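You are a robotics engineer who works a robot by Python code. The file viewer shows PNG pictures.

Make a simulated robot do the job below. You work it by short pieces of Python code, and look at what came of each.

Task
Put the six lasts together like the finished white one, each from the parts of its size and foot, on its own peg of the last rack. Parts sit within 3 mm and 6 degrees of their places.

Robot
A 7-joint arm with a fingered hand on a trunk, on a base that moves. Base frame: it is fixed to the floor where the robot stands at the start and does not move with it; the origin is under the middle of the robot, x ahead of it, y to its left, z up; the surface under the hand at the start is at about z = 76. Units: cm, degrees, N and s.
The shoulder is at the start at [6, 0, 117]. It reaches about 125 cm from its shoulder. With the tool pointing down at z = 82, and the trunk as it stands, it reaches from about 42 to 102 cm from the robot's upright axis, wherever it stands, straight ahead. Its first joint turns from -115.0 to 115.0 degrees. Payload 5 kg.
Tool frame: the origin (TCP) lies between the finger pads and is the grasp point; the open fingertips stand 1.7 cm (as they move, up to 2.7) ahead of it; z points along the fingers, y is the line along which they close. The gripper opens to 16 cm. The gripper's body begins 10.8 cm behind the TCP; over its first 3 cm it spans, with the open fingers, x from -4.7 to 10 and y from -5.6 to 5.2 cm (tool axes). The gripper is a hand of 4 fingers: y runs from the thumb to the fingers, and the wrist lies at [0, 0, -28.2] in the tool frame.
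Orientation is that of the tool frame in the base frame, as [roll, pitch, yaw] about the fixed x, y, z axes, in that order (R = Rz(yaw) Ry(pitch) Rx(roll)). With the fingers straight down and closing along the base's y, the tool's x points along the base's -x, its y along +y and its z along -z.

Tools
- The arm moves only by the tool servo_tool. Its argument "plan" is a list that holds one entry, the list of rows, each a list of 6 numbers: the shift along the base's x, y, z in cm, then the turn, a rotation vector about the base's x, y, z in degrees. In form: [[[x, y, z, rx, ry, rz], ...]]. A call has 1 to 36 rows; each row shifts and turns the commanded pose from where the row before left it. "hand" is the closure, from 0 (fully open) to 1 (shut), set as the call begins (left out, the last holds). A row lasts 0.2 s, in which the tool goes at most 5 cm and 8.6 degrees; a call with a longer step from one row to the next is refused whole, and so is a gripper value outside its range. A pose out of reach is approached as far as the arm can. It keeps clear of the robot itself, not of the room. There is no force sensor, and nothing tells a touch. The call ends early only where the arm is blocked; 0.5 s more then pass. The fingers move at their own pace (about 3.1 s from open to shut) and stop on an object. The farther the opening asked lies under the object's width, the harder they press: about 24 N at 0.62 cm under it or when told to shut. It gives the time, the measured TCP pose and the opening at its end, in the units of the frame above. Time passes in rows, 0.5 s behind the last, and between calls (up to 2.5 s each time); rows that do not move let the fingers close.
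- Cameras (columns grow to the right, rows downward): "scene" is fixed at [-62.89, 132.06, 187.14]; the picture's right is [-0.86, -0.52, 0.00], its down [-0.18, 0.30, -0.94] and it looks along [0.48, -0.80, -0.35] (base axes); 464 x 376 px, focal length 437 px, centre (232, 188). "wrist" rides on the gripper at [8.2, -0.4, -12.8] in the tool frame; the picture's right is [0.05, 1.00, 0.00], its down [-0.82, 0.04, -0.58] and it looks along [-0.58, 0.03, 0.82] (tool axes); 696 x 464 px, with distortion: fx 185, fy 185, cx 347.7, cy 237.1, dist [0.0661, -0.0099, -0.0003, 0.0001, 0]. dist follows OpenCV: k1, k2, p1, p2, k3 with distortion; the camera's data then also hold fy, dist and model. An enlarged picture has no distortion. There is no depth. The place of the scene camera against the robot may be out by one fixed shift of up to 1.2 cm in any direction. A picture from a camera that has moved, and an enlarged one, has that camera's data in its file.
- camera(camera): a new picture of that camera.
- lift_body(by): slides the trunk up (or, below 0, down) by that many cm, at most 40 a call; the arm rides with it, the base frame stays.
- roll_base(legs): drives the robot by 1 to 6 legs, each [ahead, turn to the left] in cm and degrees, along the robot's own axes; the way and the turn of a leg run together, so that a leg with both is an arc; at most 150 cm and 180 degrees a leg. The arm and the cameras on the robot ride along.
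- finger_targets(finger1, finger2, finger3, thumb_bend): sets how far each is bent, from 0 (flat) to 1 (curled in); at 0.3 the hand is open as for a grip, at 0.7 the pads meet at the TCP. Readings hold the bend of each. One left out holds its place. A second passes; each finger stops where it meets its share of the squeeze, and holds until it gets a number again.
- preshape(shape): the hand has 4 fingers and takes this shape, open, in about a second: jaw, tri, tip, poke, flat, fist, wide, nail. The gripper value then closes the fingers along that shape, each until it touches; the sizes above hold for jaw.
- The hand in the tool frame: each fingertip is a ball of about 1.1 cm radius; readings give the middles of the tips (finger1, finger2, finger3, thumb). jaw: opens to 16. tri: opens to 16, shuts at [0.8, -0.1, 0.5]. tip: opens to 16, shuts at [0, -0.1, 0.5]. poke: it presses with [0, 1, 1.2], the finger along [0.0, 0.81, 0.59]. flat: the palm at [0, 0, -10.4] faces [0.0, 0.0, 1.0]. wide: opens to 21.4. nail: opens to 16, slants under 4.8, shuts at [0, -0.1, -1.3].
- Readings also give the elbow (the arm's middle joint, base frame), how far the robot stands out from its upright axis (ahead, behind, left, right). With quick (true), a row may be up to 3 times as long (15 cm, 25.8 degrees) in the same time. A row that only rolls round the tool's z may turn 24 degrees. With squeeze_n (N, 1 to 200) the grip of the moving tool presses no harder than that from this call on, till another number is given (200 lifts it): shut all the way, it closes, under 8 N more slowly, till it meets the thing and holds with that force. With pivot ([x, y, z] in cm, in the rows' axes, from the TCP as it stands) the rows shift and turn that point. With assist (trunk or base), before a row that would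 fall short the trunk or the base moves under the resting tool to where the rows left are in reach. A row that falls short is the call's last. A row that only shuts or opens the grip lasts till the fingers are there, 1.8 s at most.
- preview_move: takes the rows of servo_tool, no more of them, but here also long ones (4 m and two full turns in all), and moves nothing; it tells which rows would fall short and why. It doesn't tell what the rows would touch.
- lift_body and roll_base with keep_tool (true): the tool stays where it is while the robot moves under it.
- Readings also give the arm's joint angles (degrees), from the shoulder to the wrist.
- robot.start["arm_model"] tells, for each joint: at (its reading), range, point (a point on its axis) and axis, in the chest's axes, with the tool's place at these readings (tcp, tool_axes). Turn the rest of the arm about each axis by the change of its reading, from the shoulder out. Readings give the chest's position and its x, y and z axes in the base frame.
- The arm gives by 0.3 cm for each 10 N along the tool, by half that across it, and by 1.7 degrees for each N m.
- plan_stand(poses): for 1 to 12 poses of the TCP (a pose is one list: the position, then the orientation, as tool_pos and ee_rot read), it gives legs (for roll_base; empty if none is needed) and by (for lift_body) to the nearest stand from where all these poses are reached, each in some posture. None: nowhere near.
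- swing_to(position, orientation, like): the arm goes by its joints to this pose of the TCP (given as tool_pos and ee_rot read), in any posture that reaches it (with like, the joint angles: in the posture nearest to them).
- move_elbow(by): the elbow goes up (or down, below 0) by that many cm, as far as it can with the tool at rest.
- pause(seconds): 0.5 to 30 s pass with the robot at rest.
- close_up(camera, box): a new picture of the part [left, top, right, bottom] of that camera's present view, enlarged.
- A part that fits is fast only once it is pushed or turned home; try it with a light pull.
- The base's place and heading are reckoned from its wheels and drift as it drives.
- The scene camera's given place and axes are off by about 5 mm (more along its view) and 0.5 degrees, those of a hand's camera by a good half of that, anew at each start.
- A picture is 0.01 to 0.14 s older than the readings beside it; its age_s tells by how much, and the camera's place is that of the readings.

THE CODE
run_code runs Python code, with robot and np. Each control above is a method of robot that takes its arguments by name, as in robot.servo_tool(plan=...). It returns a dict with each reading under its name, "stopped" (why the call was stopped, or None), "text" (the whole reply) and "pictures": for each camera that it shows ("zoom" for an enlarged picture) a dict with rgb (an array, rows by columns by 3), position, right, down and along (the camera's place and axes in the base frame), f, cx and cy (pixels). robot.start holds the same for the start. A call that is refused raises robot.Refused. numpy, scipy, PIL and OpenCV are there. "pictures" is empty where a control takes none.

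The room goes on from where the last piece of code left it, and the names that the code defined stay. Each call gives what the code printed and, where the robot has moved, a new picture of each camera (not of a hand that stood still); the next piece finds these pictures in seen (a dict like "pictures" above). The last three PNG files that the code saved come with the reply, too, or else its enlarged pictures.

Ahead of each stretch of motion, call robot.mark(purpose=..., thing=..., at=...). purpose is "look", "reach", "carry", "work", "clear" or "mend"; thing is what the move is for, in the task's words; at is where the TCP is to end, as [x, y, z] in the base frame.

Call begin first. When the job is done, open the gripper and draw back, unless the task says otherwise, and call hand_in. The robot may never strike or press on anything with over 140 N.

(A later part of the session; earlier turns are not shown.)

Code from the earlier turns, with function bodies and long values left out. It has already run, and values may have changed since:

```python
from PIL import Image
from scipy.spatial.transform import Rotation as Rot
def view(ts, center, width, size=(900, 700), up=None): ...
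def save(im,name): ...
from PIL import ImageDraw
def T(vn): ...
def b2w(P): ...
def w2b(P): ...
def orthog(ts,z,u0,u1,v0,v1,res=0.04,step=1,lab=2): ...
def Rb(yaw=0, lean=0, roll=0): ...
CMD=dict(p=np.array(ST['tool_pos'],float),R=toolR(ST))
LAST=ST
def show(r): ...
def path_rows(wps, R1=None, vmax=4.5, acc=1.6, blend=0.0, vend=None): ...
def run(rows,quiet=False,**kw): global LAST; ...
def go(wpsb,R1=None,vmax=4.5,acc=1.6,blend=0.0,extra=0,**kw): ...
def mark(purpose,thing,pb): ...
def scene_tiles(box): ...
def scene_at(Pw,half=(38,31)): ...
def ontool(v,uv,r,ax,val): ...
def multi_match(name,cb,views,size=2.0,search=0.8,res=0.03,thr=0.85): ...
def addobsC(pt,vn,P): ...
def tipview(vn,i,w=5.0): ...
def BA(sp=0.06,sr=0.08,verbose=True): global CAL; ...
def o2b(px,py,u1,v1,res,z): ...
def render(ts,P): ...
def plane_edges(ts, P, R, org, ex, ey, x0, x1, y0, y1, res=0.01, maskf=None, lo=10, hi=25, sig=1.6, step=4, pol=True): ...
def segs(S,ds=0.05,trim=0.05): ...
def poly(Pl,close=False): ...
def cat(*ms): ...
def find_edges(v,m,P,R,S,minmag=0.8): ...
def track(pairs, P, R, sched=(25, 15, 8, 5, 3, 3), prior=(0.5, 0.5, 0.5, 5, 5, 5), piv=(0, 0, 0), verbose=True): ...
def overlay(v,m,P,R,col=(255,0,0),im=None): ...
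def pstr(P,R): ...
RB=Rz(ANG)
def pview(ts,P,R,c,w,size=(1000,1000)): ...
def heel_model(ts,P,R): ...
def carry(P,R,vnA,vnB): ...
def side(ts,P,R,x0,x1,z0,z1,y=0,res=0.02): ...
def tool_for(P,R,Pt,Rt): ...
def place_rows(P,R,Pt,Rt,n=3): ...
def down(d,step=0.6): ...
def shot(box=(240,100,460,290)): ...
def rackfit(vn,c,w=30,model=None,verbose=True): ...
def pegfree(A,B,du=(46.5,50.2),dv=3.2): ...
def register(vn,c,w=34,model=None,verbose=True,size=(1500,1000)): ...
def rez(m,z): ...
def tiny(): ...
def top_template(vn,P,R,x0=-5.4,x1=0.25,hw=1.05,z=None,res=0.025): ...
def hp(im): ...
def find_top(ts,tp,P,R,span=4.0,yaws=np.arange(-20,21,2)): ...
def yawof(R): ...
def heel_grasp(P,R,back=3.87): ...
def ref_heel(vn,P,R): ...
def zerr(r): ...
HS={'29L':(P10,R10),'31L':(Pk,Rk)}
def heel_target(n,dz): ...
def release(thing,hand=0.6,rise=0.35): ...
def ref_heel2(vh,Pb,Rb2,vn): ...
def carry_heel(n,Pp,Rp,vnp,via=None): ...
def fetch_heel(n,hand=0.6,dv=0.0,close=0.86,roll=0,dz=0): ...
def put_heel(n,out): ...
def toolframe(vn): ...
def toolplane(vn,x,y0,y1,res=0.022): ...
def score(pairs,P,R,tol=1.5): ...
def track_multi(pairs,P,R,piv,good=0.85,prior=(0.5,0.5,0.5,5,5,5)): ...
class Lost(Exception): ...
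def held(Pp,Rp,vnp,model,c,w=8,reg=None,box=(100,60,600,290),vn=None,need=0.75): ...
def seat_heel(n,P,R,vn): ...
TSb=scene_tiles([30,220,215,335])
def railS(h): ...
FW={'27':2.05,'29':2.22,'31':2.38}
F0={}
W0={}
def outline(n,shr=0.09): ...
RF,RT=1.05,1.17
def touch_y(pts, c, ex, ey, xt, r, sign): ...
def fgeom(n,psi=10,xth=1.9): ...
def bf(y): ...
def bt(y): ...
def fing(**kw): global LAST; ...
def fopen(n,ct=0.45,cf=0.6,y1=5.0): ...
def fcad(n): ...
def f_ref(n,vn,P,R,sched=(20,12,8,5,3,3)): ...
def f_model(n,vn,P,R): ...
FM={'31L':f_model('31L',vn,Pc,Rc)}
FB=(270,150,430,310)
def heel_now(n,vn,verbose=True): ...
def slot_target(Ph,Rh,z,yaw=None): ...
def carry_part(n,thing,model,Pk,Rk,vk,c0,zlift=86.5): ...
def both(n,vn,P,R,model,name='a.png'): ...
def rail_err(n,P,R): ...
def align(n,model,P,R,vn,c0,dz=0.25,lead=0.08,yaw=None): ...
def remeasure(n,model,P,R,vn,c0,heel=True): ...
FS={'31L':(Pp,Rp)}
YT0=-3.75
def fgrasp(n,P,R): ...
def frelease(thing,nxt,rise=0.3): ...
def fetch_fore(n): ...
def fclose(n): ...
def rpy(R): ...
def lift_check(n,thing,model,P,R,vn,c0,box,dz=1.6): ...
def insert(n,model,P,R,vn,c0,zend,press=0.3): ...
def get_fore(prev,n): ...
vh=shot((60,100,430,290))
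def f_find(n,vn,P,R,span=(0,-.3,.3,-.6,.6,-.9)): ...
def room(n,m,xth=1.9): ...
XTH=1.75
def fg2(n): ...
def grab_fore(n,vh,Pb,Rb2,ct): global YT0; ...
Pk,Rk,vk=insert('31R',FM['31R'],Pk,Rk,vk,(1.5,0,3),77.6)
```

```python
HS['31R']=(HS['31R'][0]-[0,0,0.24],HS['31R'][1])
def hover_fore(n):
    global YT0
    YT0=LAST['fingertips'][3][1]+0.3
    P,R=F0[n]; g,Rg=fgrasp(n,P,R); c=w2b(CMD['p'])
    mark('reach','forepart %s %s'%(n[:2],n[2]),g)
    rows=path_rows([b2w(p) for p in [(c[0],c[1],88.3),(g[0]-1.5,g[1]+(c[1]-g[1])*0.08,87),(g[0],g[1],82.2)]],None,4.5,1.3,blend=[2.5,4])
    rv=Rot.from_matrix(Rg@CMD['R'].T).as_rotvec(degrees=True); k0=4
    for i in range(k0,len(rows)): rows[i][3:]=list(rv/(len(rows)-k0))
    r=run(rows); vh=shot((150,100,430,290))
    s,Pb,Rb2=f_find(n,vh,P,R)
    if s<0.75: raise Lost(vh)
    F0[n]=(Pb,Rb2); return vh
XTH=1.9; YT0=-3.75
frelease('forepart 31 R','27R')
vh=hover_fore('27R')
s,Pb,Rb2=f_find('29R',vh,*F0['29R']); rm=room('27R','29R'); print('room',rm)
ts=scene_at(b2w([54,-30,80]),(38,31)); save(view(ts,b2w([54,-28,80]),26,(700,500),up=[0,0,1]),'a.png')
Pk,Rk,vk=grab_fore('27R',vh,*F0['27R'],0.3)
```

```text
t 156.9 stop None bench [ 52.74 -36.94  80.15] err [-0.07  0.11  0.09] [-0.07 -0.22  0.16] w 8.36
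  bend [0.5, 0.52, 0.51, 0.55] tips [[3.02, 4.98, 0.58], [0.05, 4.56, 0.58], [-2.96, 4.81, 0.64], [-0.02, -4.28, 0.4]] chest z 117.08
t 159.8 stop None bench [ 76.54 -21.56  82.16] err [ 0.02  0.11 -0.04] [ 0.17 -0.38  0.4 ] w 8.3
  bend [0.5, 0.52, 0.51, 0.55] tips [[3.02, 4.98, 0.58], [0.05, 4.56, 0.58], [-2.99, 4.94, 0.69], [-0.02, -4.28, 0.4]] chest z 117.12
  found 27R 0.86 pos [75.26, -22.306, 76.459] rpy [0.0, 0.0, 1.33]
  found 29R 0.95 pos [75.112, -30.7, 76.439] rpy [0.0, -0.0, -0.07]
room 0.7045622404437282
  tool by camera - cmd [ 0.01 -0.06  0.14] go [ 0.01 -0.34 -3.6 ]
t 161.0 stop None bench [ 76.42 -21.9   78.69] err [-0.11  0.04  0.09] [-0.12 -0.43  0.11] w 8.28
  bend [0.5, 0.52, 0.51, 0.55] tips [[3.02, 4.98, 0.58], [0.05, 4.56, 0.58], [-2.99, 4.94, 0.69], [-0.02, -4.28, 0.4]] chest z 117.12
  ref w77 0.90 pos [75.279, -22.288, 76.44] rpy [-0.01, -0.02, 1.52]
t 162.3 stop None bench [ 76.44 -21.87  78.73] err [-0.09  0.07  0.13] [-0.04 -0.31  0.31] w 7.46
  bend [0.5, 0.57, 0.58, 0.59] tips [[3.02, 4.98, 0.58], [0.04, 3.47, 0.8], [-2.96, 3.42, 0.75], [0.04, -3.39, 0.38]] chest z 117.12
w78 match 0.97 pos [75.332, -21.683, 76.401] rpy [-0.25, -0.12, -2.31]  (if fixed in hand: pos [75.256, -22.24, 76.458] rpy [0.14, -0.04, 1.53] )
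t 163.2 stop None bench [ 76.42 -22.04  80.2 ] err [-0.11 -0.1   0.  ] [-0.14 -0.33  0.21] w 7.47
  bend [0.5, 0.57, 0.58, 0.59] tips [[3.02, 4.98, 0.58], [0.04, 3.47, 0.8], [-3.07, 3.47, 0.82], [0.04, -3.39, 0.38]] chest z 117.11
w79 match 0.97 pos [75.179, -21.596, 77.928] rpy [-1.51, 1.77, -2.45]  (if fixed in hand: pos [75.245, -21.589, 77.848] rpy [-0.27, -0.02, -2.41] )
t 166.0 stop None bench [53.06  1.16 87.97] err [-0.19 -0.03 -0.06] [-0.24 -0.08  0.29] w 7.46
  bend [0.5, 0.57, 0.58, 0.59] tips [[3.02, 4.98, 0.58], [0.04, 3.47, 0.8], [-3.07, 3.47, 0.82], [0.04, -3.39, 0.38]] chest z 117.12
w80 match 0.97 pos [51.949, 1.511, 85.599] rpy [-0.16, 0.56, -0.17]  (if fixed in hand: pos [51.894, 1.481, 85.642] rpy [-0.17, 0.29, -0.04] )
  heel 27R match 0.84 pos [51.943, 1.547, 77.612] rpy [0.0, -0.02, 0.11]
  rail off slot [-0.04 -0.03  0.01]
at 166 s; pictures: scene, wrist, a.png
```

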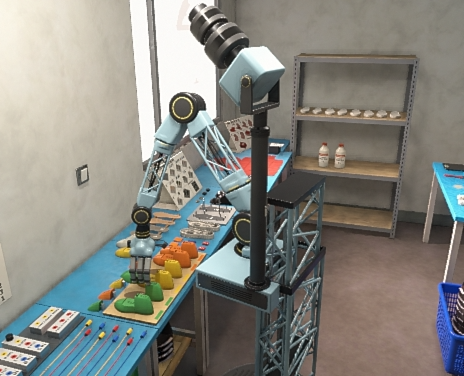

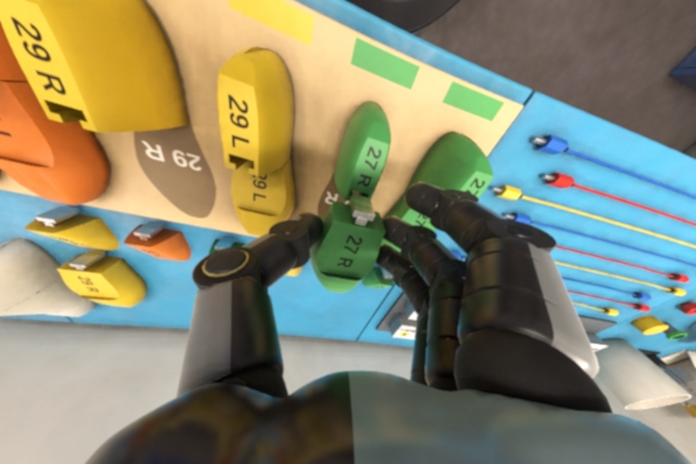

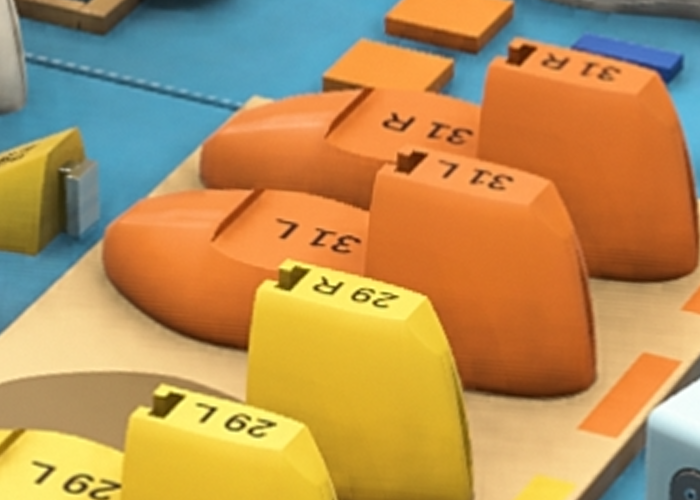

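```python
Pk,Rk,vk=insert('27R',FM['27R'],Pk,Rk,vk,(1.5,0,3),77.6); FS['27R']=(Pk,Rk)
if abs(Pk[2]-HS['27R'][0][2])<0.2:
    YT0=-3.75
    frelease('forepart 27 R','29R')
    vh=hover_fore('29R')
```

```text
shift [ 0.06  0.03 -0.35] turn [ 0.16 -0.56  0.17]
t 167.0 stop None bench [53.12  1.26 87.62] err [-0.19  0.05 -0.06] [-0.16 -0.08  0.02] w 7.46
  bend [0.5, 0.57, 0.58, 0.59] tips [[3.02, 4.98, 0.58], [0.04, 3.47, 0.8], [-3.07, 3.47, 0.82], [0.04, -3.39, 0.38]] chest z 117.12
w81 match 0.96 pos [52.052, 1.48, 85.218] rpy [0.13, 0.13, -0.16]  (if fixed in hand: pos [52.071, 1.485, 85.197] rpy [0.09, 0.0, -0.19] )
  heel 27R match 0.83 pos [51.94, 1.541, 77.61] rpy [0.01, -0.02, 0.13]
  rail off slot [ 0.06 -0.06  0.  ] above top 0.23
t 168.0 stop None bench [53.18  1.26 86.87] err [-0.11 -0.   -0.09] [-0.18  0.02  0.02] w 7.46
  bend [0.5, 0.57, 0.58, 0.59] tips [[3.02, 4.98, 0.58], [0.04, 3.47, 0.8], [-3.07, 3.47, 0.82], [-0.08, -3.32, 0.36]] chest z 117.12
w82 match 0.95 pos [52.103, 1.605, 84.588] rpy [0.14, 0.59, -0.1]  (if fixed in hand: pos [52.124, 1.607, 84.565] rpy [0.12, 0.18, -0.15] )
  heel 27R match 0.84 pos [51.951, 1.545, 77.618] rpy [-0.0, -0.03, 0.04]
  rail off slot [0.11 0.06 0.01] above top -0.41
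  shift [-0.13 -0.05 -0.39] turn [-0.14 -0.59  0.1 ]
t 170.9 stop None bench [53.03  1.3  80.1 ] err [-0.13  0.08  0.42] [-0.14 -0.65 -0.1 ] w 7.4
  bend [0.5, 0.57, 0.58, 0.59] tips [[3.02, 4.98, 0.58], [0.04, 3.47, 0.8], [-3.07, 3.47, 0.82], [-0.08, -3.32, 0.36]] chest z 117.13
  seated, if fixed in hand pos [51.961, 1.615, 77.602] rpy [0.05, -0.58, -0.1] z give 0.51
  heel 27R match 0.97 pos [51.857, 1.605, 77.615] rpy [0.0, -0.0, 0.13]
t 172.5 stop None bench [53.04  1.28 80.11] err [-0.12  0.07  0.13] [-0.13 -0.65  0.1 ] w 8.32
  bend [0.5, 0.54, 0.53, 0.55] tips [[3.02, 4.98, 0.58], [0.02, 4.27, 0.65], [-3.0, 4.36, 0.77], [-0.08, -4.31, 0.39]] chest z 117.11
t 176.1 stop None bench [ 76.32 -30.24  82.31] err [-0.11  0.19  0.11] [-0.01 -0.51  0.26] w 8.32
  bend [0.5, 0.54, 0.53, 0.55] tips [[3.02, 4.98, 0.58], [0.01, 4.15, 0.53], [-3.02, 4.35, 0.6], [-0.08, -4.31, 0.39]] chest z 117.12
  found 29R 0.86 pos [75.169, -30.699, 76.429] rpy [0.0, -0.0, 0.05]
at 176 s; pictures: scene, wrist, a.png
```

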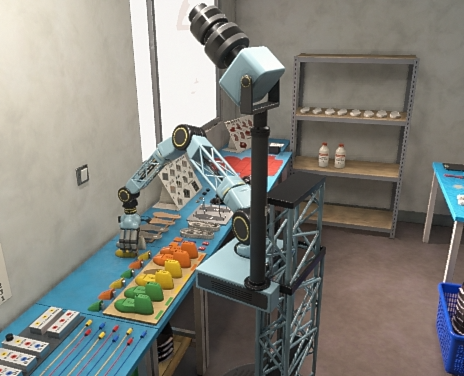

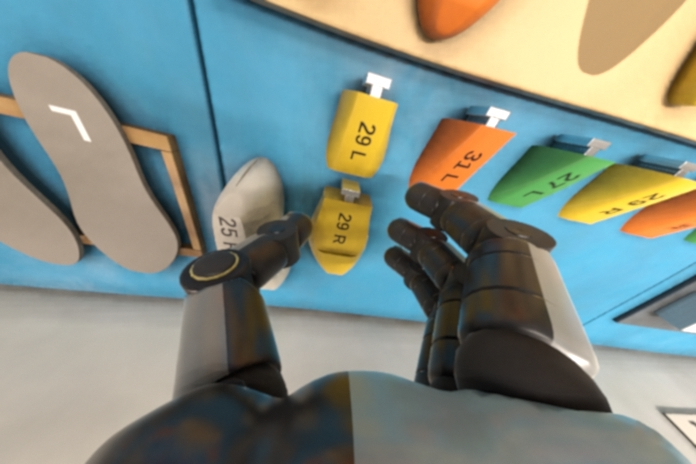

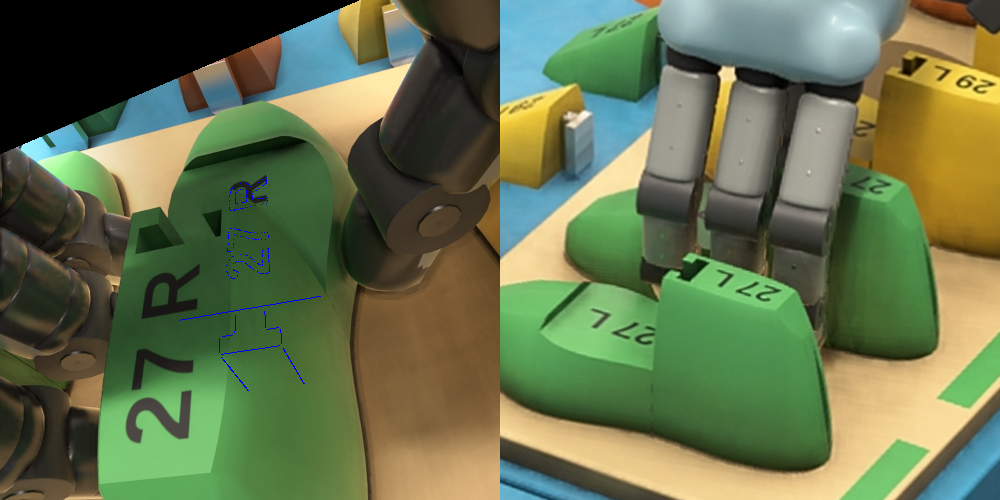

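```python
def fgrasp(n,P,R):
    g=fg2(n); p=w2b(P+R@[g['c'][0]+0.08,g['c'][1],0]); p[2]=78.6
    return p,Rb(yawof(R)+10,0,0.5)
YT0=-5.3; g=fg2('29R'); print({k:np.round(v,2) for k,v in g.items()})
g2,Rg2=fgrasp('29R',*F0['29R']); mark('reach','forepart 29 R',g2)
r=go([(g2[0],g2[1],81.9)],Rg2,vmax=1.2,acc=0.9)
fing(finger1=bf(3.5),finger2=bf(g['y2']+0.6),finger3=bf(g['y3']+0.6),thumb_bend=bt(-5.5))
vh=shot((150,100,430,290)); s,Pb,Rb2=f_find('29R',vh,*F0['29R'])
Pt_,Rt_=toolframe(vh); print('tool',w2b(Pt_))
save(np.hstack([toolplane(vh,1.6,-9,-1),orthog(T(vh),83.65,72,82.5,-41,-33,0.022)]),'a.png')
```

```text
{'c': array([0.99, 1.4 ]), 'y2': np.float64(2.0), 'y3': np.float64(2.32), 'yt': np.float64(-5.3), 'c2': array([0.9 , 2.35]), 'c3': array([3.85, 3.2 ]), 'ct': array([ 2.2 , -2.69]), 'ex': array([-0.98, -0.17]), 'ey': array([-0.17,  0.98])}
t 177.1 stop None bench [ 76.15 -29.35  81.99] err [-0.1  -0.05  0.09] [-0.06 -0.21  0.39] w 8.32
  bend [0.5, 0.54, 0.53, 0.55] tips [[3.02, 4.98, 0.58], [0.01, 4.15, 0.53], [-3.02, 4.35, 0.6], [-0.08, -4.31, 0.39]] chest z 117.12
t 177.9 stop None bench [ 76.14 -29.39  81.99] err [-0.11 -0.09  0.09] [-0.06 -0.21  0.39] w 8.32
  bend [0.57, 0.62, 0.6, 0.48] tips [[3.06, 3.71, 0.55], [-0.02, 2.69, 0.63], [-2.98, 3.1, 0.63], [0.03, -5.58, 0.28]] chest z 117.12
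  found 29R 0.90 pos [75.106, -30.766, 76.414] rpy [0.0, 0.0, 0.03]
tool [ 76.18 -29.58  81.94]
at 178 s; pictures: scene, wrist, a.png
```

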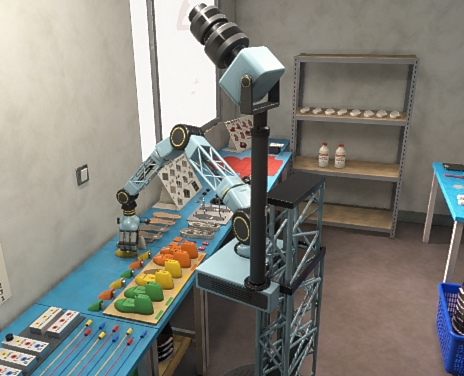

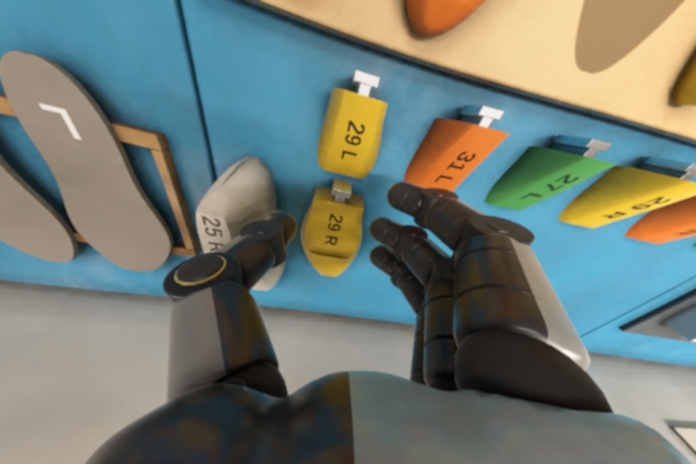

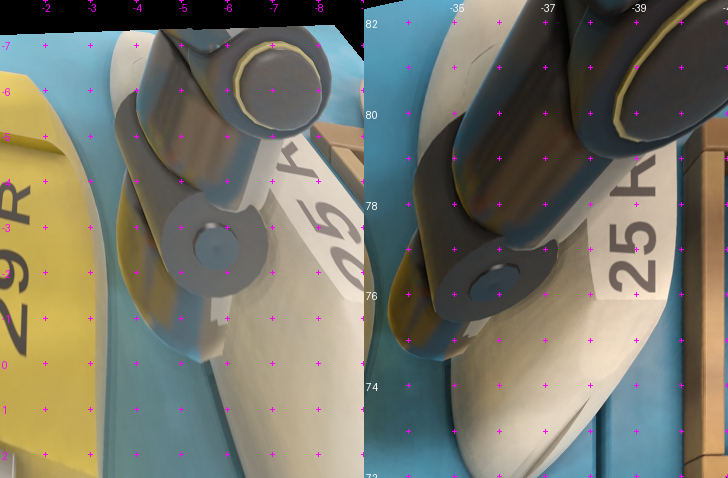

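```python
Pk,Rk,vk=grab_fore('29R',vh,Pb,Rb2,0.3)
ts=scene_at(b2w([80,-36,80]),(38,31)); save(np.hstack([view(t_,b2w([81,-38,80]),22,(600,450),up=[0,0,1])['rgb'] for t_ in(TSb,ts)]),'a.png')
Pt_,Rt_=toolframe(vk); print('tips in part frame',(Pt_+np.array(LAST['fingertips'])@Rt_.T-Pk)@Rk)
```

```text
tool by camera - cmd [-0.06 -0.28  0.04] go [-0.06 -0.09 -3.3 ]
t 179.1 stop None bench [ 76.2 -29.   78.6] err [0.02 0.1  0.  ] [-0.08 -0.12  0.51] w 8.32
  bend [0.57, 0.62, 0.6, 0.48] tips [[3.06, 3.71, 0.55], [-0.02, 2.69, 0.63], [-2.98, 3.1, 0.63], [0.0, -5.72, 0.45]] chest z 117.12
  ref w86 0.89 pos [75.148, -30.68, 76.48] rpy [0.02, -0.02, 0.02]
t 180.2 stop None bench [ 76.24 -29.17  78.79] err [ 0.06 -0.06  0.19] [ 0.05 -0.3   0.41] w 7.14
  bend [0.57, 0.61, 0.61, 0.54] tips [[3.06, 3.71, 0.55], [-0.03, 2.65, 1.02], [-3.03, 2.73, 1.01], [-0.03, -4.39, 0.36]] chest z 117.13
w87 match 0.46 pos [75.004, -30.232, 76.618] rpy [-3.49, -0.44, -2.55]  (if fixed in hand: pos [75.144, -30.705, 76.635] rpy [0.11, -0.22, -0.18] )
Traceback (most recent call last):
  File "code80", line 2, in <module>
    Pk,Rk,vk=grab_fore('29R',vh,Pb,Rb2,0.3)
             ~~~~~~~~~^^^^^^^^^^^^^^^^^^^^^
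  File "code75", line 19, in grab_fore
    P,R,vn=held(Pc,Rc,vn,FM[n],(1.5,0,3),10,box=FB)[:3]; th='forepart %s %s to its heel'%(n[:2],n[2])
           ~~~~^^^^^^^^^^^^^^^^^^^^^^^^^^^^^^^^^^^^
  File "code51", line 22, in held
    if s<need: save(overlay(v,model,Pn,Rn),'a.png'); raise Lost(vn)
                                                     ^^^^^^^^^^^^^^
Lost: w87
at 180 s; pictures: scene, wrist, a.png
```

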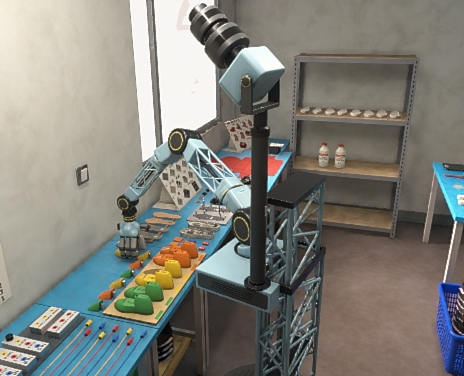

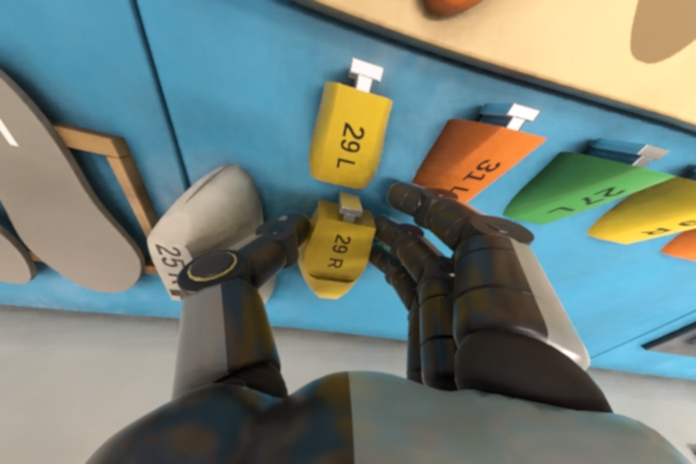

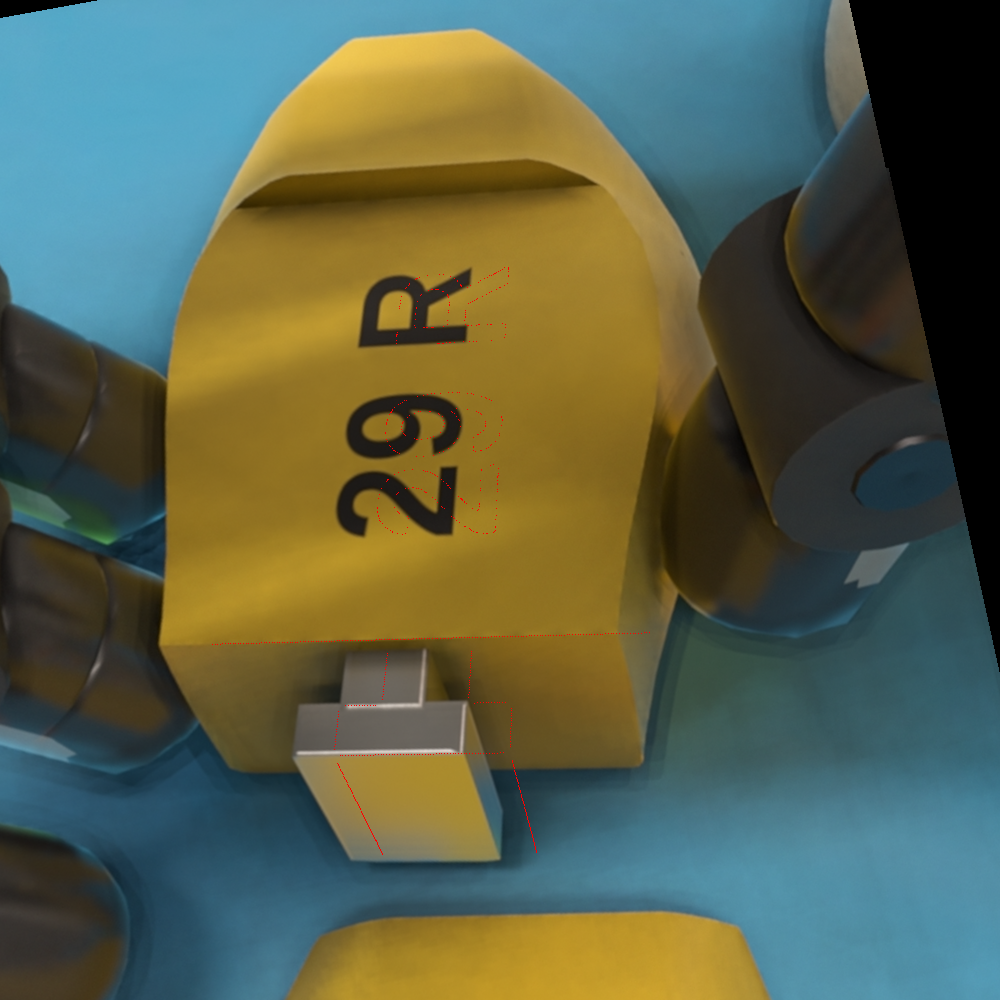

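```python
Pk,Rk,vk,v=held(b2w([75.0,-29.8,76.6]),RB@Rot.from_euler('xyz',[-3,0,-2.5],degrees=True).as_matrix(),'w87',FM['29R'],(1.5,0,3),10,vn='w87')
th='forepart 29 R to its heel'
Pk,Rk,vk=lift_check('29R',th,FM['29R'],Pk,Rk,vk,(1.5,0,3),FB)
if abs(rpy(Rk)[1])<3.5:
    Pk,Rk,vk=carry_part('29R',th,FM['29R'],Pk,Rk,vk,(1.5,0,3))
ts=scene_at(b2w([80,-36,80]),(38,31)); save(np.hstack([view(t_,b2w([81,-38,80]),22,(600,450),up=[0,0,1])['rgb'] for t_ in(TSb,ts)]),'a.png')
Pt_,Rt_=toolframe(vk); print('tips in part frame',(Pt_+np.array(LAST['fingertips'])@Rt_.T-Pk)@Rk)
J=np.array([[3,5.7,-5.9],[3,4.9,-2.2],[0,5.4,-5.5],[0,4.1,-1.9],[-3,4.1,-1.9],[0,-6.7,-5.8],[0,-5.0,-2.3]]); print((Pt_+J@Rt_.T-Pk)@Rk)
```

```text
w87 match 0.97 pos [75.131, -29.816, 76.473] rpy [-3.68, -1.12, -2.56]  (if fixed in hand: pos [75.0, -29.8, 76.6] rpy [-3.0, 0.0, -2.5] )
t 181.1 stop None bench [ 76.07 -29.03  80.29] err [-0.11  0.07  0.09] [-0.08 -0.12  0.51] w 7.05
  bend [0.57, 0.6, 0.6, 0.55] tips [[3.06, 3.71, 0.55], [0.04, 2.8, 1.17], [-3.01, 2.82, 1.03], [0.04, -4.34, 0.37]] chest z 117.12
w88 match 0.97 pos [75.084, -29.601, 77.939] rpy [-5.22, -0.53, -2.43]  (if fixed in hand: pos [75.105, -29.659, 77.967] rpy [-3.87, -0.94, -2.42] )
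t 183.8 stop None bench [ 52.95 -17.25  88.07] err [-0.02 -0.07  0.05] [ 0.05 -0.28 -0.02] w 7.05
  bend [0.57, 0.6, 0.6, 0.55] tips [[3.06, 3.71, 0.55], [0.04, 2.8, 1.17], [-3.01, 2.82, 1.03], [0.04, -4.34, 0.37]] chest z 117.12
w89 match 0.97 pos [51.86, -17.662, 85.624] rpy [-0.24, 0.16, -0.47]  (if fixed in hand: pos [51.824, -17.697, 85.647] rpy [-0.29, -0.08, -0.41] )
  heel 29R match 0.80 pos [51.847, -17.457, 77.636] rpy [0.01, -0.02, -0.04]
  rail off slot [-0.03 -0.2   0.  ]
tips in part frame [[-2.77  3.44  2.3 ]
 [ 0.37  3.3   1.65]
 [ 3.34  3.99  1.85]
 [ 1.99 -3.7   1.73]]
[[-3.14  4.73  8.92]
 [-2.97  4.33  5.15]
 [-0.15  5.15  8.55]
 [ 0.13  4.26  4.83]
 [ 3.05  4.93  4.89]
 [ 2.58 -6.6   7.64]
 [ 2.19 -4.6   4.32]]
at 184 s; pictures: scene, wrist, a.png
```

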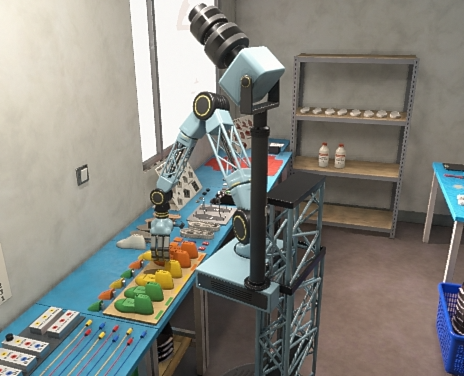

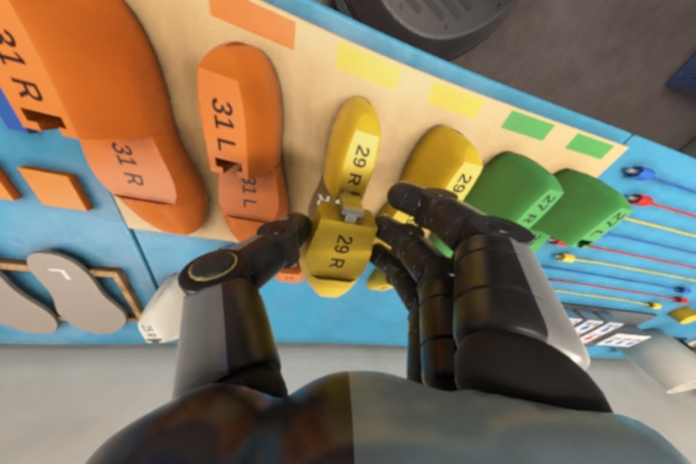

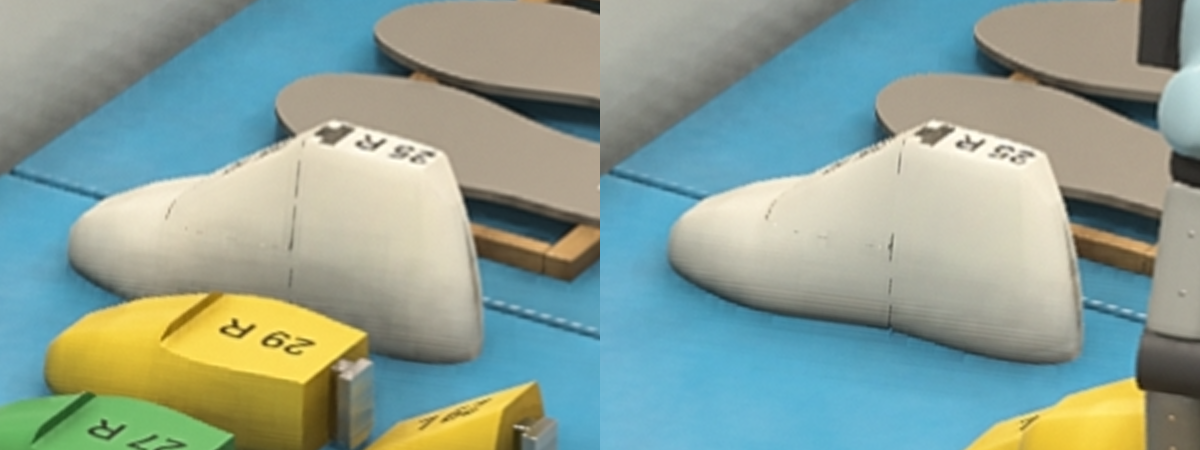

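```python
Pk,Rk,vk=insert('29R',FM['29R'],Pk,Rk,vk,(1.5,0,3),77.6); FS['29R']=(Pk,Rk)
```

```text
shift [ 0.06  0.2  -0.35] turn [ 0.24 -0.16  0.47]
t 184.4 stop None bench [ 52.78 -16.94  87.69] err [-0.25  0.03  0.03] [-0.07 -0.2   0.01] w 7.05
  bend [0.57, 0.6, 0.6, 0.55] tips [[3.06, 3.71, 0.55], [0.04, 2.8, 1.17], [-3.01, 2.82, 1.03], [0.04, -4.34, 0.37]] chest z 117.12
w90 match 0.96 pos [51.831, -17.476, 85.23] rpy [0.03, -0.1, 0.05]  (if fixed in hand: pos [51.828, -17.475, 85.233] rpy [0.07, -0.09, 0.07] )
  heel 29R match 0.81 pos [51.836, -17.482, 77.636] rpy [0.01, -0.04, -0.03]
  rail off slot [-0.05  0.01 -0.  ] above top 0.21
t 185.6 stop None bench [ 52.93 -17.18  86.97] err [-0.18 -0.2   0.02] [ 0.03 -0.18  0.01] w 7.05
  bend [0.57, 0.6, 0.6, 0.55] tips [[3.06, 3.71, 0.55], [0.04, 2.8, 1.17], [-3.01, 2.82, 1.03], [0.04, -4.34, 0.37]] chest z 117.04
w91 match 0.96 pos [51.936, -17.525, 84.503] rpy [-0.04, 0.16, -0.0]  (if fixed in hand: pos [51.949, -17.525, 84.486] rpy [0.02, 0.03, 0.03] )
  heel 29R match 0.76 pos [51.85, -17.477, 77.617] rpy [0.01, -0.02, -0.17]
  rail off slot [ 0.04 -0.05  0.  ] above top -0.49
  shift [-0.05  0.04 -0.4 ] turn [ 0.04 -0.16  0.  ]
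t 188.5 stop None bench [ 53.04 -16.93  79.98] err [-0.02  0.    0.23] [-0.16 -0.26  0.  ] w 7.02
  bend [0.57, 0.6, 0.6, 0.55] tips [[3.06, 3.71, 0.55], [-0.01, 2.96, 1.07], [-3.01, 2.82, 1.03], [0.04, -4.34, 0.37]] chest z 116.98
  seated, if fixed in hand pos [51.902, -17.355, 77.615] rpy [-0.07, -0.12, 0.05] z give 0.21
  heel 29R match 0.98 pos [51.753, -17.404, 77.633] rpy [-0.03, -0.08, 0.13]
at 188 s; pictures: scene, wrist, a.png
```

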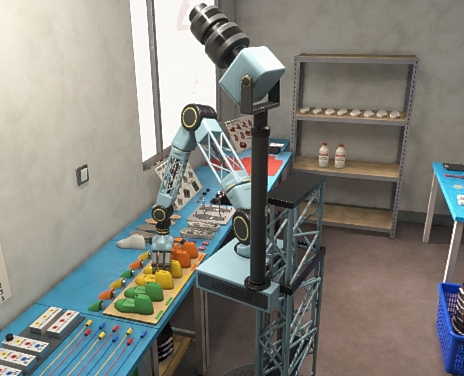

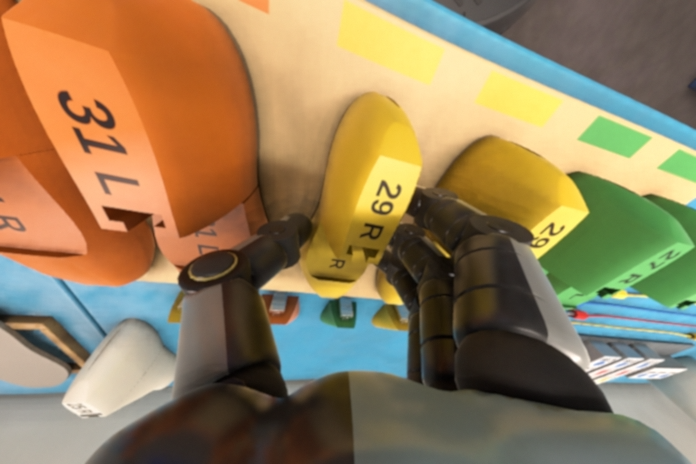

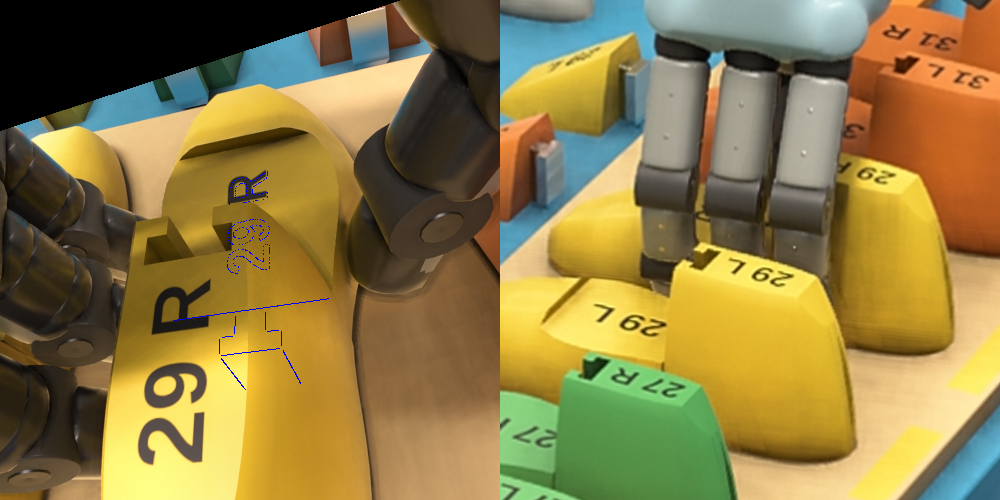

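```python
def planeview(ts,P,R,org,ex,ey,a0,a1,b0,b1,res=0.02):
    # picture: right = ex, up = ey
    org,ex,ey=[np.array(a,float) for a in(org,ex,ey)]
    A,B=np.meshgrid(np.arange(a0,a1,res)+res/2,np.arange(b1,b0,-res)-res/2)
    im=Image.fromarray(render(ts,P+(org+A[...,None]*ex+B[...,None]*ey)@R.T)); d=ImageDraw.Draw(im)
    for a in np.arange(np.ceil(a0),a1):
        d.text(((a-a0)/res-3,2),'%d'%a,fill=(255,0,255))
        for b in np.arange(np.ceil(b0),b1):
            x,y=(a-a0)/res-.5,(b1-b)/res-.5; d.line([x-2,y,x+2,y],fill=(255,0,255)); d.line([x,y-2,x,y+2],fill=(255,0,255))
    for b in np.arange(np.ceil(b0),b1): d.text((2,(b1-b)/res-5),'%d'%b,fill=(255,0,255))
    return np.array(im)
for n in W0: W0[n][0][2]=76.27
W0['31L']=(b2w([67.5,-21.95,76.27]),RB); W0['29L']=(b2w([67.6,-30.65,76.27]),RB)
TSc=scene_tiles([60,235,170,320])
r1=np.hstack([planeview(TSc,*W0[n],(0,0,0),(0,-1,0),(0,0,1),-3.5,3.5,-1,5.5) for n in('27R','31R','29R','29L')])
r2=np.hstack([planeview(TSc,*W0[n],(0,0,0),(0,-1,0),(1,0,0),-3.5,3.5,-1,6.5) for n in('27R','31R','29R','29L')])
r3=np.hstack([planeview(T(vn),*W0[n],(0,0,0),(0,-1,0),(1,0,0),-3.5,3.5,-1.5,6.5) for n,vn in(('27R','w41'),('31R','w1'),('29R','w0'),('29L','w85'))])
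save(np.vstack([r1,r2,r3]),'a.png')
```

```text
at 188 s; pictures: a.png
```

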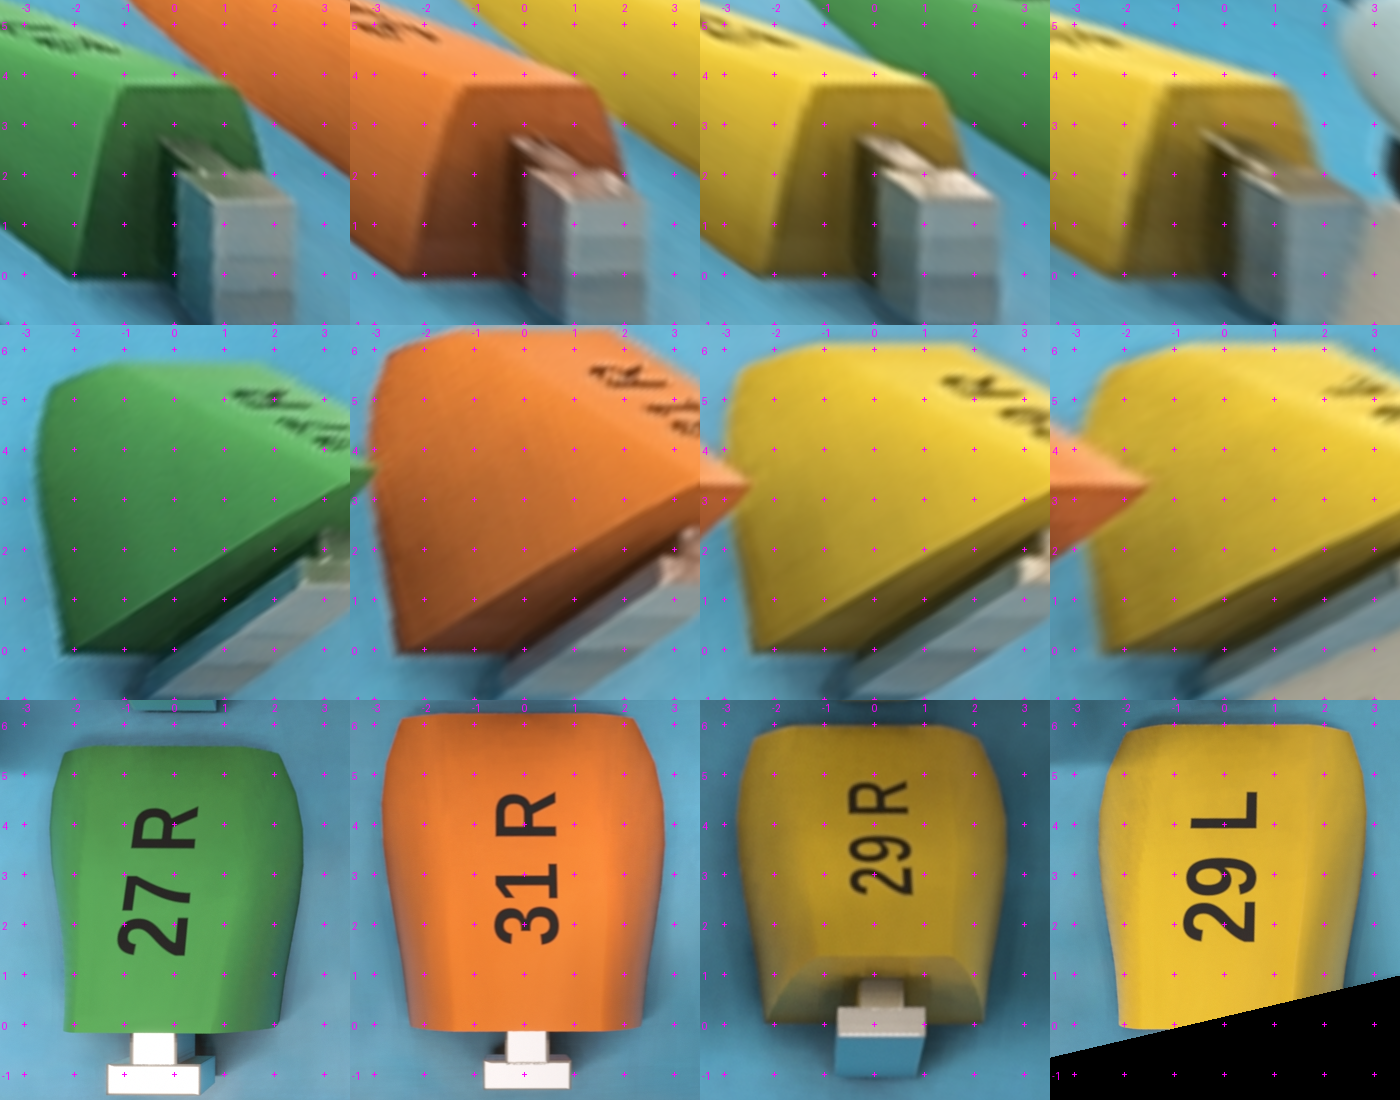

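```python
from scipy.optimize import minimize
def toppatch(ts,P,R,z0,k,dx=0,dy=0,res=0.025):
    X,Y=np.meshgrid(np.arange(0.6,4.9,res),np.arange(-1.0,1.0,res),indexing='ij')
    return render(ts,P+np.stack([X+dx,Y+dy,z0-k*X],-1)@R.T)
def ncc(a,b):
    a=hp(a);b=hp(b);a=a-a.mean();b=b-b.mean();return float((a*b).sum()/np.sqrt((a*a).sum()*(b*b).sum()+1e-9))
for n,va_,vb_ in(('31R','w0','w1'),('29R','w0','w1'),('27L','w0','w1'),('27R','w0','w1')):
    ta,tb=T(va_),T(vb_); P,R=W0[n]; best=None
    f=lambda x:-ncc(toppatch(ta,P,R,x[0],x[1]),toppatch(tb,P,R,x[0],x[1]))
    s=minimize(f,[3.85,0.57],method='Nelder-Mead',options=dict(xatol=0.003,fatol=1e-4,initial_simplex=[[3.85,.57],[3.95,.57],[3.85,.6]])); print(n,s.x.round(3).tolist(),round(-s.fun,3))
save(np.hstack([planeview(TSc,*W0[n],(0,y,0),(-1,0,0),(0,0,1),-7,2,-1,5.5) for n,y in(('27R',1.3),('31R',1.5),('29L',1.4))]),'a.png')
```

```text
31R [3.875, 0.574] 0.983
29R [3.87, 0.605] 0.986
27L [3.867, 0.641] 0.977
27R [3.834, 0.638] 0.956
at 188 s; pictures: a.png
```

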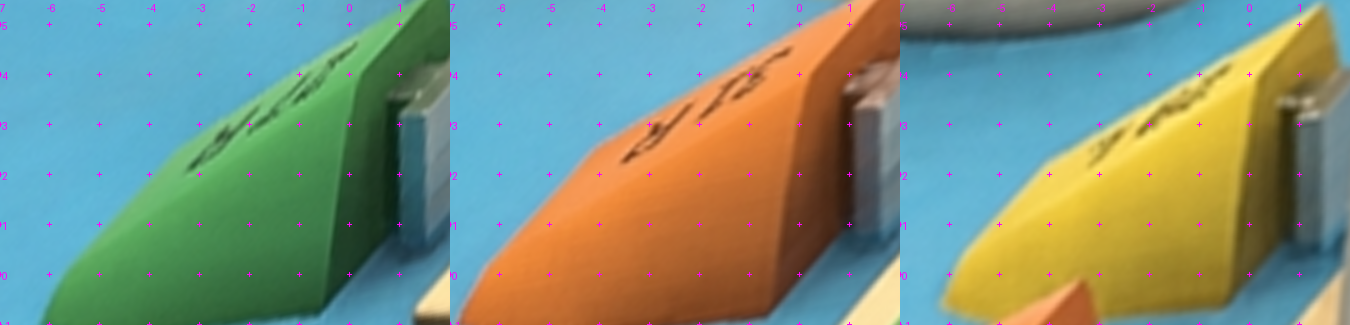

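```python
WK={'27':0.64,'29':0.605,'31':0.574}; WT={'27':1.18,'29':1.28,'31':1.38}; WHh=3.87; WR=2.72
PSI=-12; WYT=-3.4
def wgeom(n,yt0=None):
    s=n[:2]; b=FW[s]; xs=np.arange(0,4.8,0.05); be=np.interp(xs,[0,0.7,2,3.6,4.8],[b-.2,b-.18,b-.11,b-.05,b-.3])
    Lp=np.stack([xs,be],1); Rp=np.stack([xs,-be],1); a=np.radians(PSI)
    ex=-np.array([np.cos(a),np.sin(a)]); ey=np.array([-np.sin(a),np.cos(a)])
    xth={'27':2.25,'29':2.25,'31':2.25}[s]; c=np.array([xth-(b+1.06)*np.tan(a),0.0])
    y1,c1=touch_y(Lp,c,ex,ey,3,RF,1); y2,c2=touch_y(Lp,c,ex,ey,0,RF,1); yt,ct=touch_y(Rp,c,ex,ey,0,RT,-1)
    d=(WYT if yt0 is None else yt0)-yt
    return dict(c=c-d*ey,y1=y1+d,y2=y2+d,yt=yt+d,c1=c1,c2=c2,ct=ct)
for n in('27R','29R','31R'): print(n,{k:np.round(v,2).tolist() for k,v in wgeom(n).items()})
def wgrasp(n,P,R):
    g=wgeom(n); p=w2b(P+R@[g['c'][0]+0.08,g['c'][1],0]); p[2]=78.15
    return p,Rb(yawof(R)+PSI,0,1.9)
def wcad(n):
    s=n[:2]; hw=WT[s]
    S=railS(WR)+[((0,hw-.15,WHh),(0,-hw+.15,WHh)),((-1.1,.8,WR-.1),(-1.1,.8,.6)),((-1.1,-.8,WR-.1),(-1.1,-.8,.6))]
    return segs(S,0.025,0.06)
def w_model(n,vn,P,R):
    k=WK[n[:2]]; q=np.hypot(1,k)
    txt=plane_edges(T(vn),P,R,(0,0,WHh),(1/q,0,-k/q),(0,1,0),0.8,5.4,-1.0,1.0,0.01,lo=15,hi=30,step=5,sig=2.0)
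    return cat(wcad(n),txt)
def w_find(n,vn,P,R,span=(0,-.3,.3,-.6,.6)):
    v=pview(T(vn),P,R,(0,0,2.5),8,(900,900)); best=None
    for dy in span:
        s,Pb,Rb2=track_multi([(v,wcad(n),3)],P+R@[0,dy,0],R,(0,0,3),prior=(.3,.3,.08,.03,.03,2),good=0.8)
        if best is None or s>best[0]: best=(s,Pb,Rb2)
        if s>0.8: break
    print('  found',n,'%.2f'%best[0],pstr(*best[1:])); return best
def hover_wedge(n):
    P,R=W0[n]; g,Rg=wgrasp(n,P,R); c=w2b(CMD['p'])
    mark('reach','instep wedge %s %s'%(n[:2],n[2]),g)
    rows=path_rows([b2w(p) for p in [(c[0],c[1],88.3),(g[0]-1.0,g[1]+(c[1]-g[1])*0.06,87.2),(g[0],g[1],82.4)]],None,4.5,1.3,blend=[2.0,3])
    rv=Rot.from_matrix(Rg@CMD['R'].T).as_rotvec(degrees=True); k0=4 if c[2]<81 else 3
    for i in range(k0,len(rows)): rows[i][3:]=list(rv/(len(rows)-k0))
    return run(rows)
def wopen(n,t=None):
    g=wgeom(n); a=0.55 if t is None else max(0.55,t[0][1]+0.55-g['y1'],t[1][1]+0.55-g['y2'])
    return dict(finger1=bf(g['y1']+a),finger2=bf(g['y2']+a),finger3=bf(4.4),thumb_bend=bt(WYT-0.45))
mark('clear','forepart 29 R',w2b(CMD['p'])+[0,0,8])
run(down(-0.3,0.3),quiet=True)
fing(finger1=bf(4.0),finger2=bf(3.5),finger3=bf(3.45),thumb_bend=bt(-4.85))
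hover_wedge('27R'); fing(**wopen('27R'))
vh=shot((200,100,460,290)); s,Pb,Rb2=w_find('27R',vh,*W0['27R']); mh=w_model('27R',vh,Pb,Rb2)
save(overlay(pview(T(vh),Pb,Rb2,(1.5,0,2),12,(900,900)),mh,Pb,Rb2,(255,0,0)),'a.png')
```

```text
27R {'c': [2.95, 0.21], 'y1': 2.13, 'y2': 2.91, 'yt': -3.4, 'c1': [0.5, 1.86], 'c2': [3.6, 2.0], 'ct': [2.3, -1.95]}
29R {'c': [2.95, 0.04], 'y1': 2.48, 'y2': 3.26, 'yt': -3.4, 'c1': [0.55, 2.04], 'c2': [3.6, 2.17], 'ct': [2.3, -2.12]}
31R {'c': [2.95, -0.12], 'y1': 2.81, 'y2': 3.58, 'yt': -3.4, 'c1': [0.65, 2.2], 'c2': [3.6, 2.33], 'ct': [2.3, -2.28]}
t 190.1 stop None bench [ 53.06 -16.93  79.93] err [ 0.   -0.   -0.12] [-0.26 -0.28 -0.1 ] w 7.79
  bend [0.55, 0.57, 0.58, 0.53] tips [[3.1, 4.02, 0.66], [-0.02, 3.62, 0.73], [-2.96, 3.35, 0.65], [0.04, -4.68, 0.38]] chest z 116.94
t 193.4 stop None bench [70.68 13.01 82.37] err [-0.09 -0.07 -0.03] [-0.26 -0.25  0.38] w 7.92
  bend [0.55, 0.57, 0.58, 0.52] tips [[3.1, 4.02, 0.66], [-0.02, 3.62, 0.73], [-2.96, 3.35, 0.65], [-0.01, -4.93, 0.4]] chest z 116.91
t 194.2 stop None bench [70.66 13.04 82.38] err [-0.11 -0.04 -0.02] [-0.35 -0.23  0.28] w 5.8
  bend [0.62, 0.58, 0.53, 0.57] tips [[2.97, 2.7, 0.58], [-0.03, 3.54, 0.73], [-2.95, 4.39, 0.69], [0.06, -3.89, 0.42]] chest z 116.91
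  found 27R 0.72 pos [67.614, 12.814, 76.277] rpy [-0.0, -0.0, -0.31]
at 194 s; pictures: scene, wrist, a.png
```

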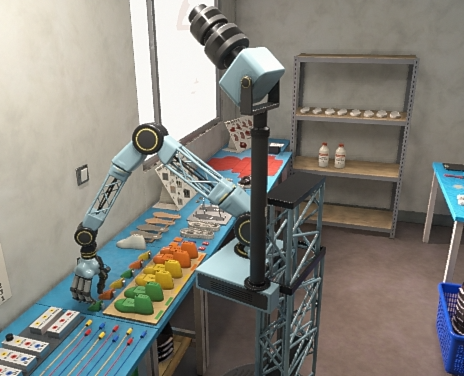

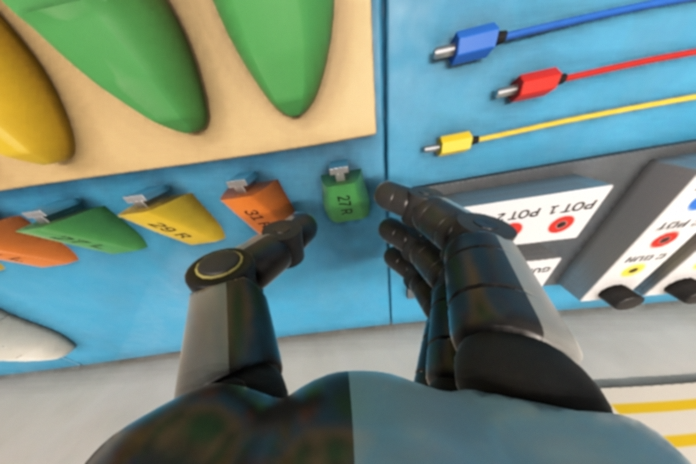

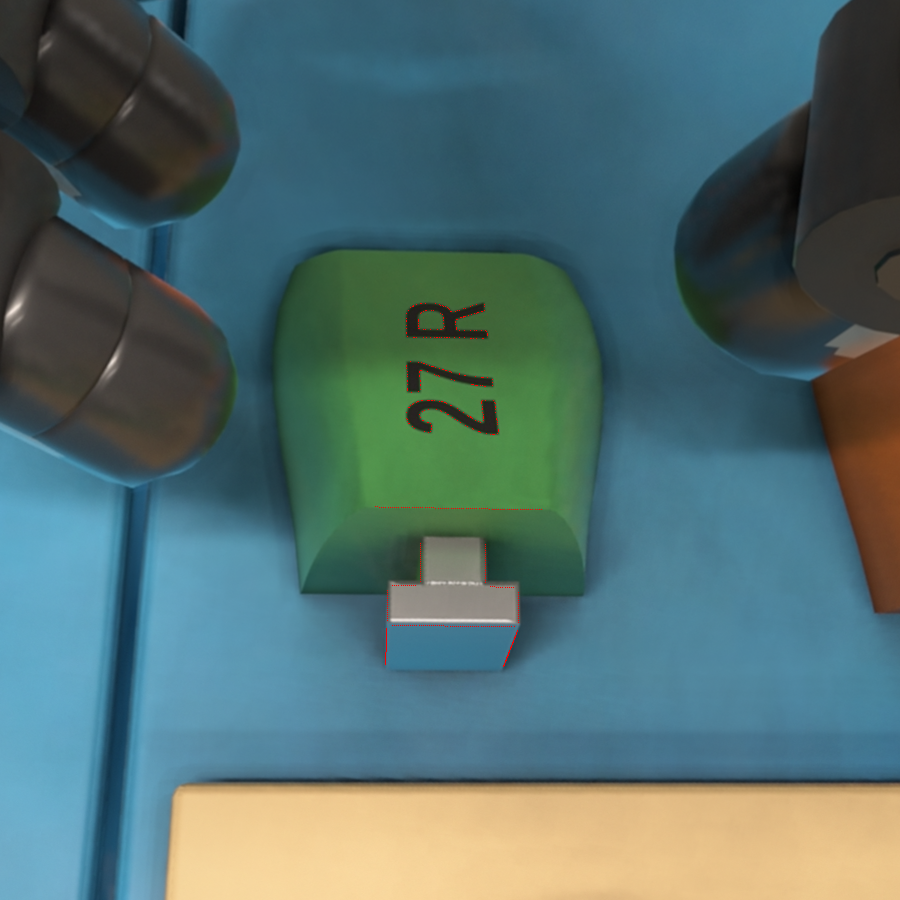

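```python
def wcad(n):
    s=n[:2]; hw=WT[s]; b=FW[s]
    S=railS(WR)+[((0,hw-.15,WHh),(0,-hw+.15,WHh)),((-1.1,.8,WR-.1),(-1.1,.8,.6)),((-1.1,-.8,WR-.1),(-1.1,-.8,.6)),((0,1.15,0),(0,b-.1,0)),((0,-1.15,0),(0,-b+.1,0))]
    return segs(S,0.025,0.06)
s,Pb,Rb2=w_find('27R',vh,Pb,Rb2,(0,))
g2,Rg2=wgrasp('27R',Pb,Rb2); e=w2b(toolframe(vh)[0]-CMD['p']); print('tool by camera - cmd',e); g2[1]-=0.6*e[1]
r=go([g2],Rg2,vmax=1.6,acc=0.9)
WB2=(280,130,420,270)
vn=shot(WB2); s,Pc,Rc=w_find('27R',vn,Pb,Rb2)
v=pview(T(vn),Pc,Rc,(0,0,2),6,(1000,1000)); save(overlay(v,wcad('27R'),Pc,Rc),'a.png')
Pt_,Rt_=toolframe(vn); print('tips in part frame',(Pt_+np.array(LAST['fingertips'])@Rt_.T-Pc)@Rc)
```

```text
found 27R 0.67 pos [67.638, 12.783, 76.282] rpy [-0.0, -0.0, -1.9]
tool by camera - cmd [-0.13 -0.01  0.04]
t 195.6 stop None bench [70.61 12.97 78.16] err [-0.07  0.07  0.01] [-0.22 -0.05  0.54] w 5.77
  bend [0.62, 0.58, 0.53, 0.57] tips [[2.97, 2.7, 0.58], [-0.03, 3.54, 0.73], [-2.95, 4.39, 0.69], [0.06, -3.89, 0.42]] chest z 116.91
  found 27R 0.75 pos [67.619, 12.828, 76.166] rpy [-0.0, -0.01, -0.52]
tips in part frame [[ 0.6   3.37  1.69]
 [ 3.71  3.53  1.57]
 [ 6.75  3.7   1.64]
 [ 1.97 -3.7   1.66]]
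at 196 s; pictures: scene, wrist, a.png
```

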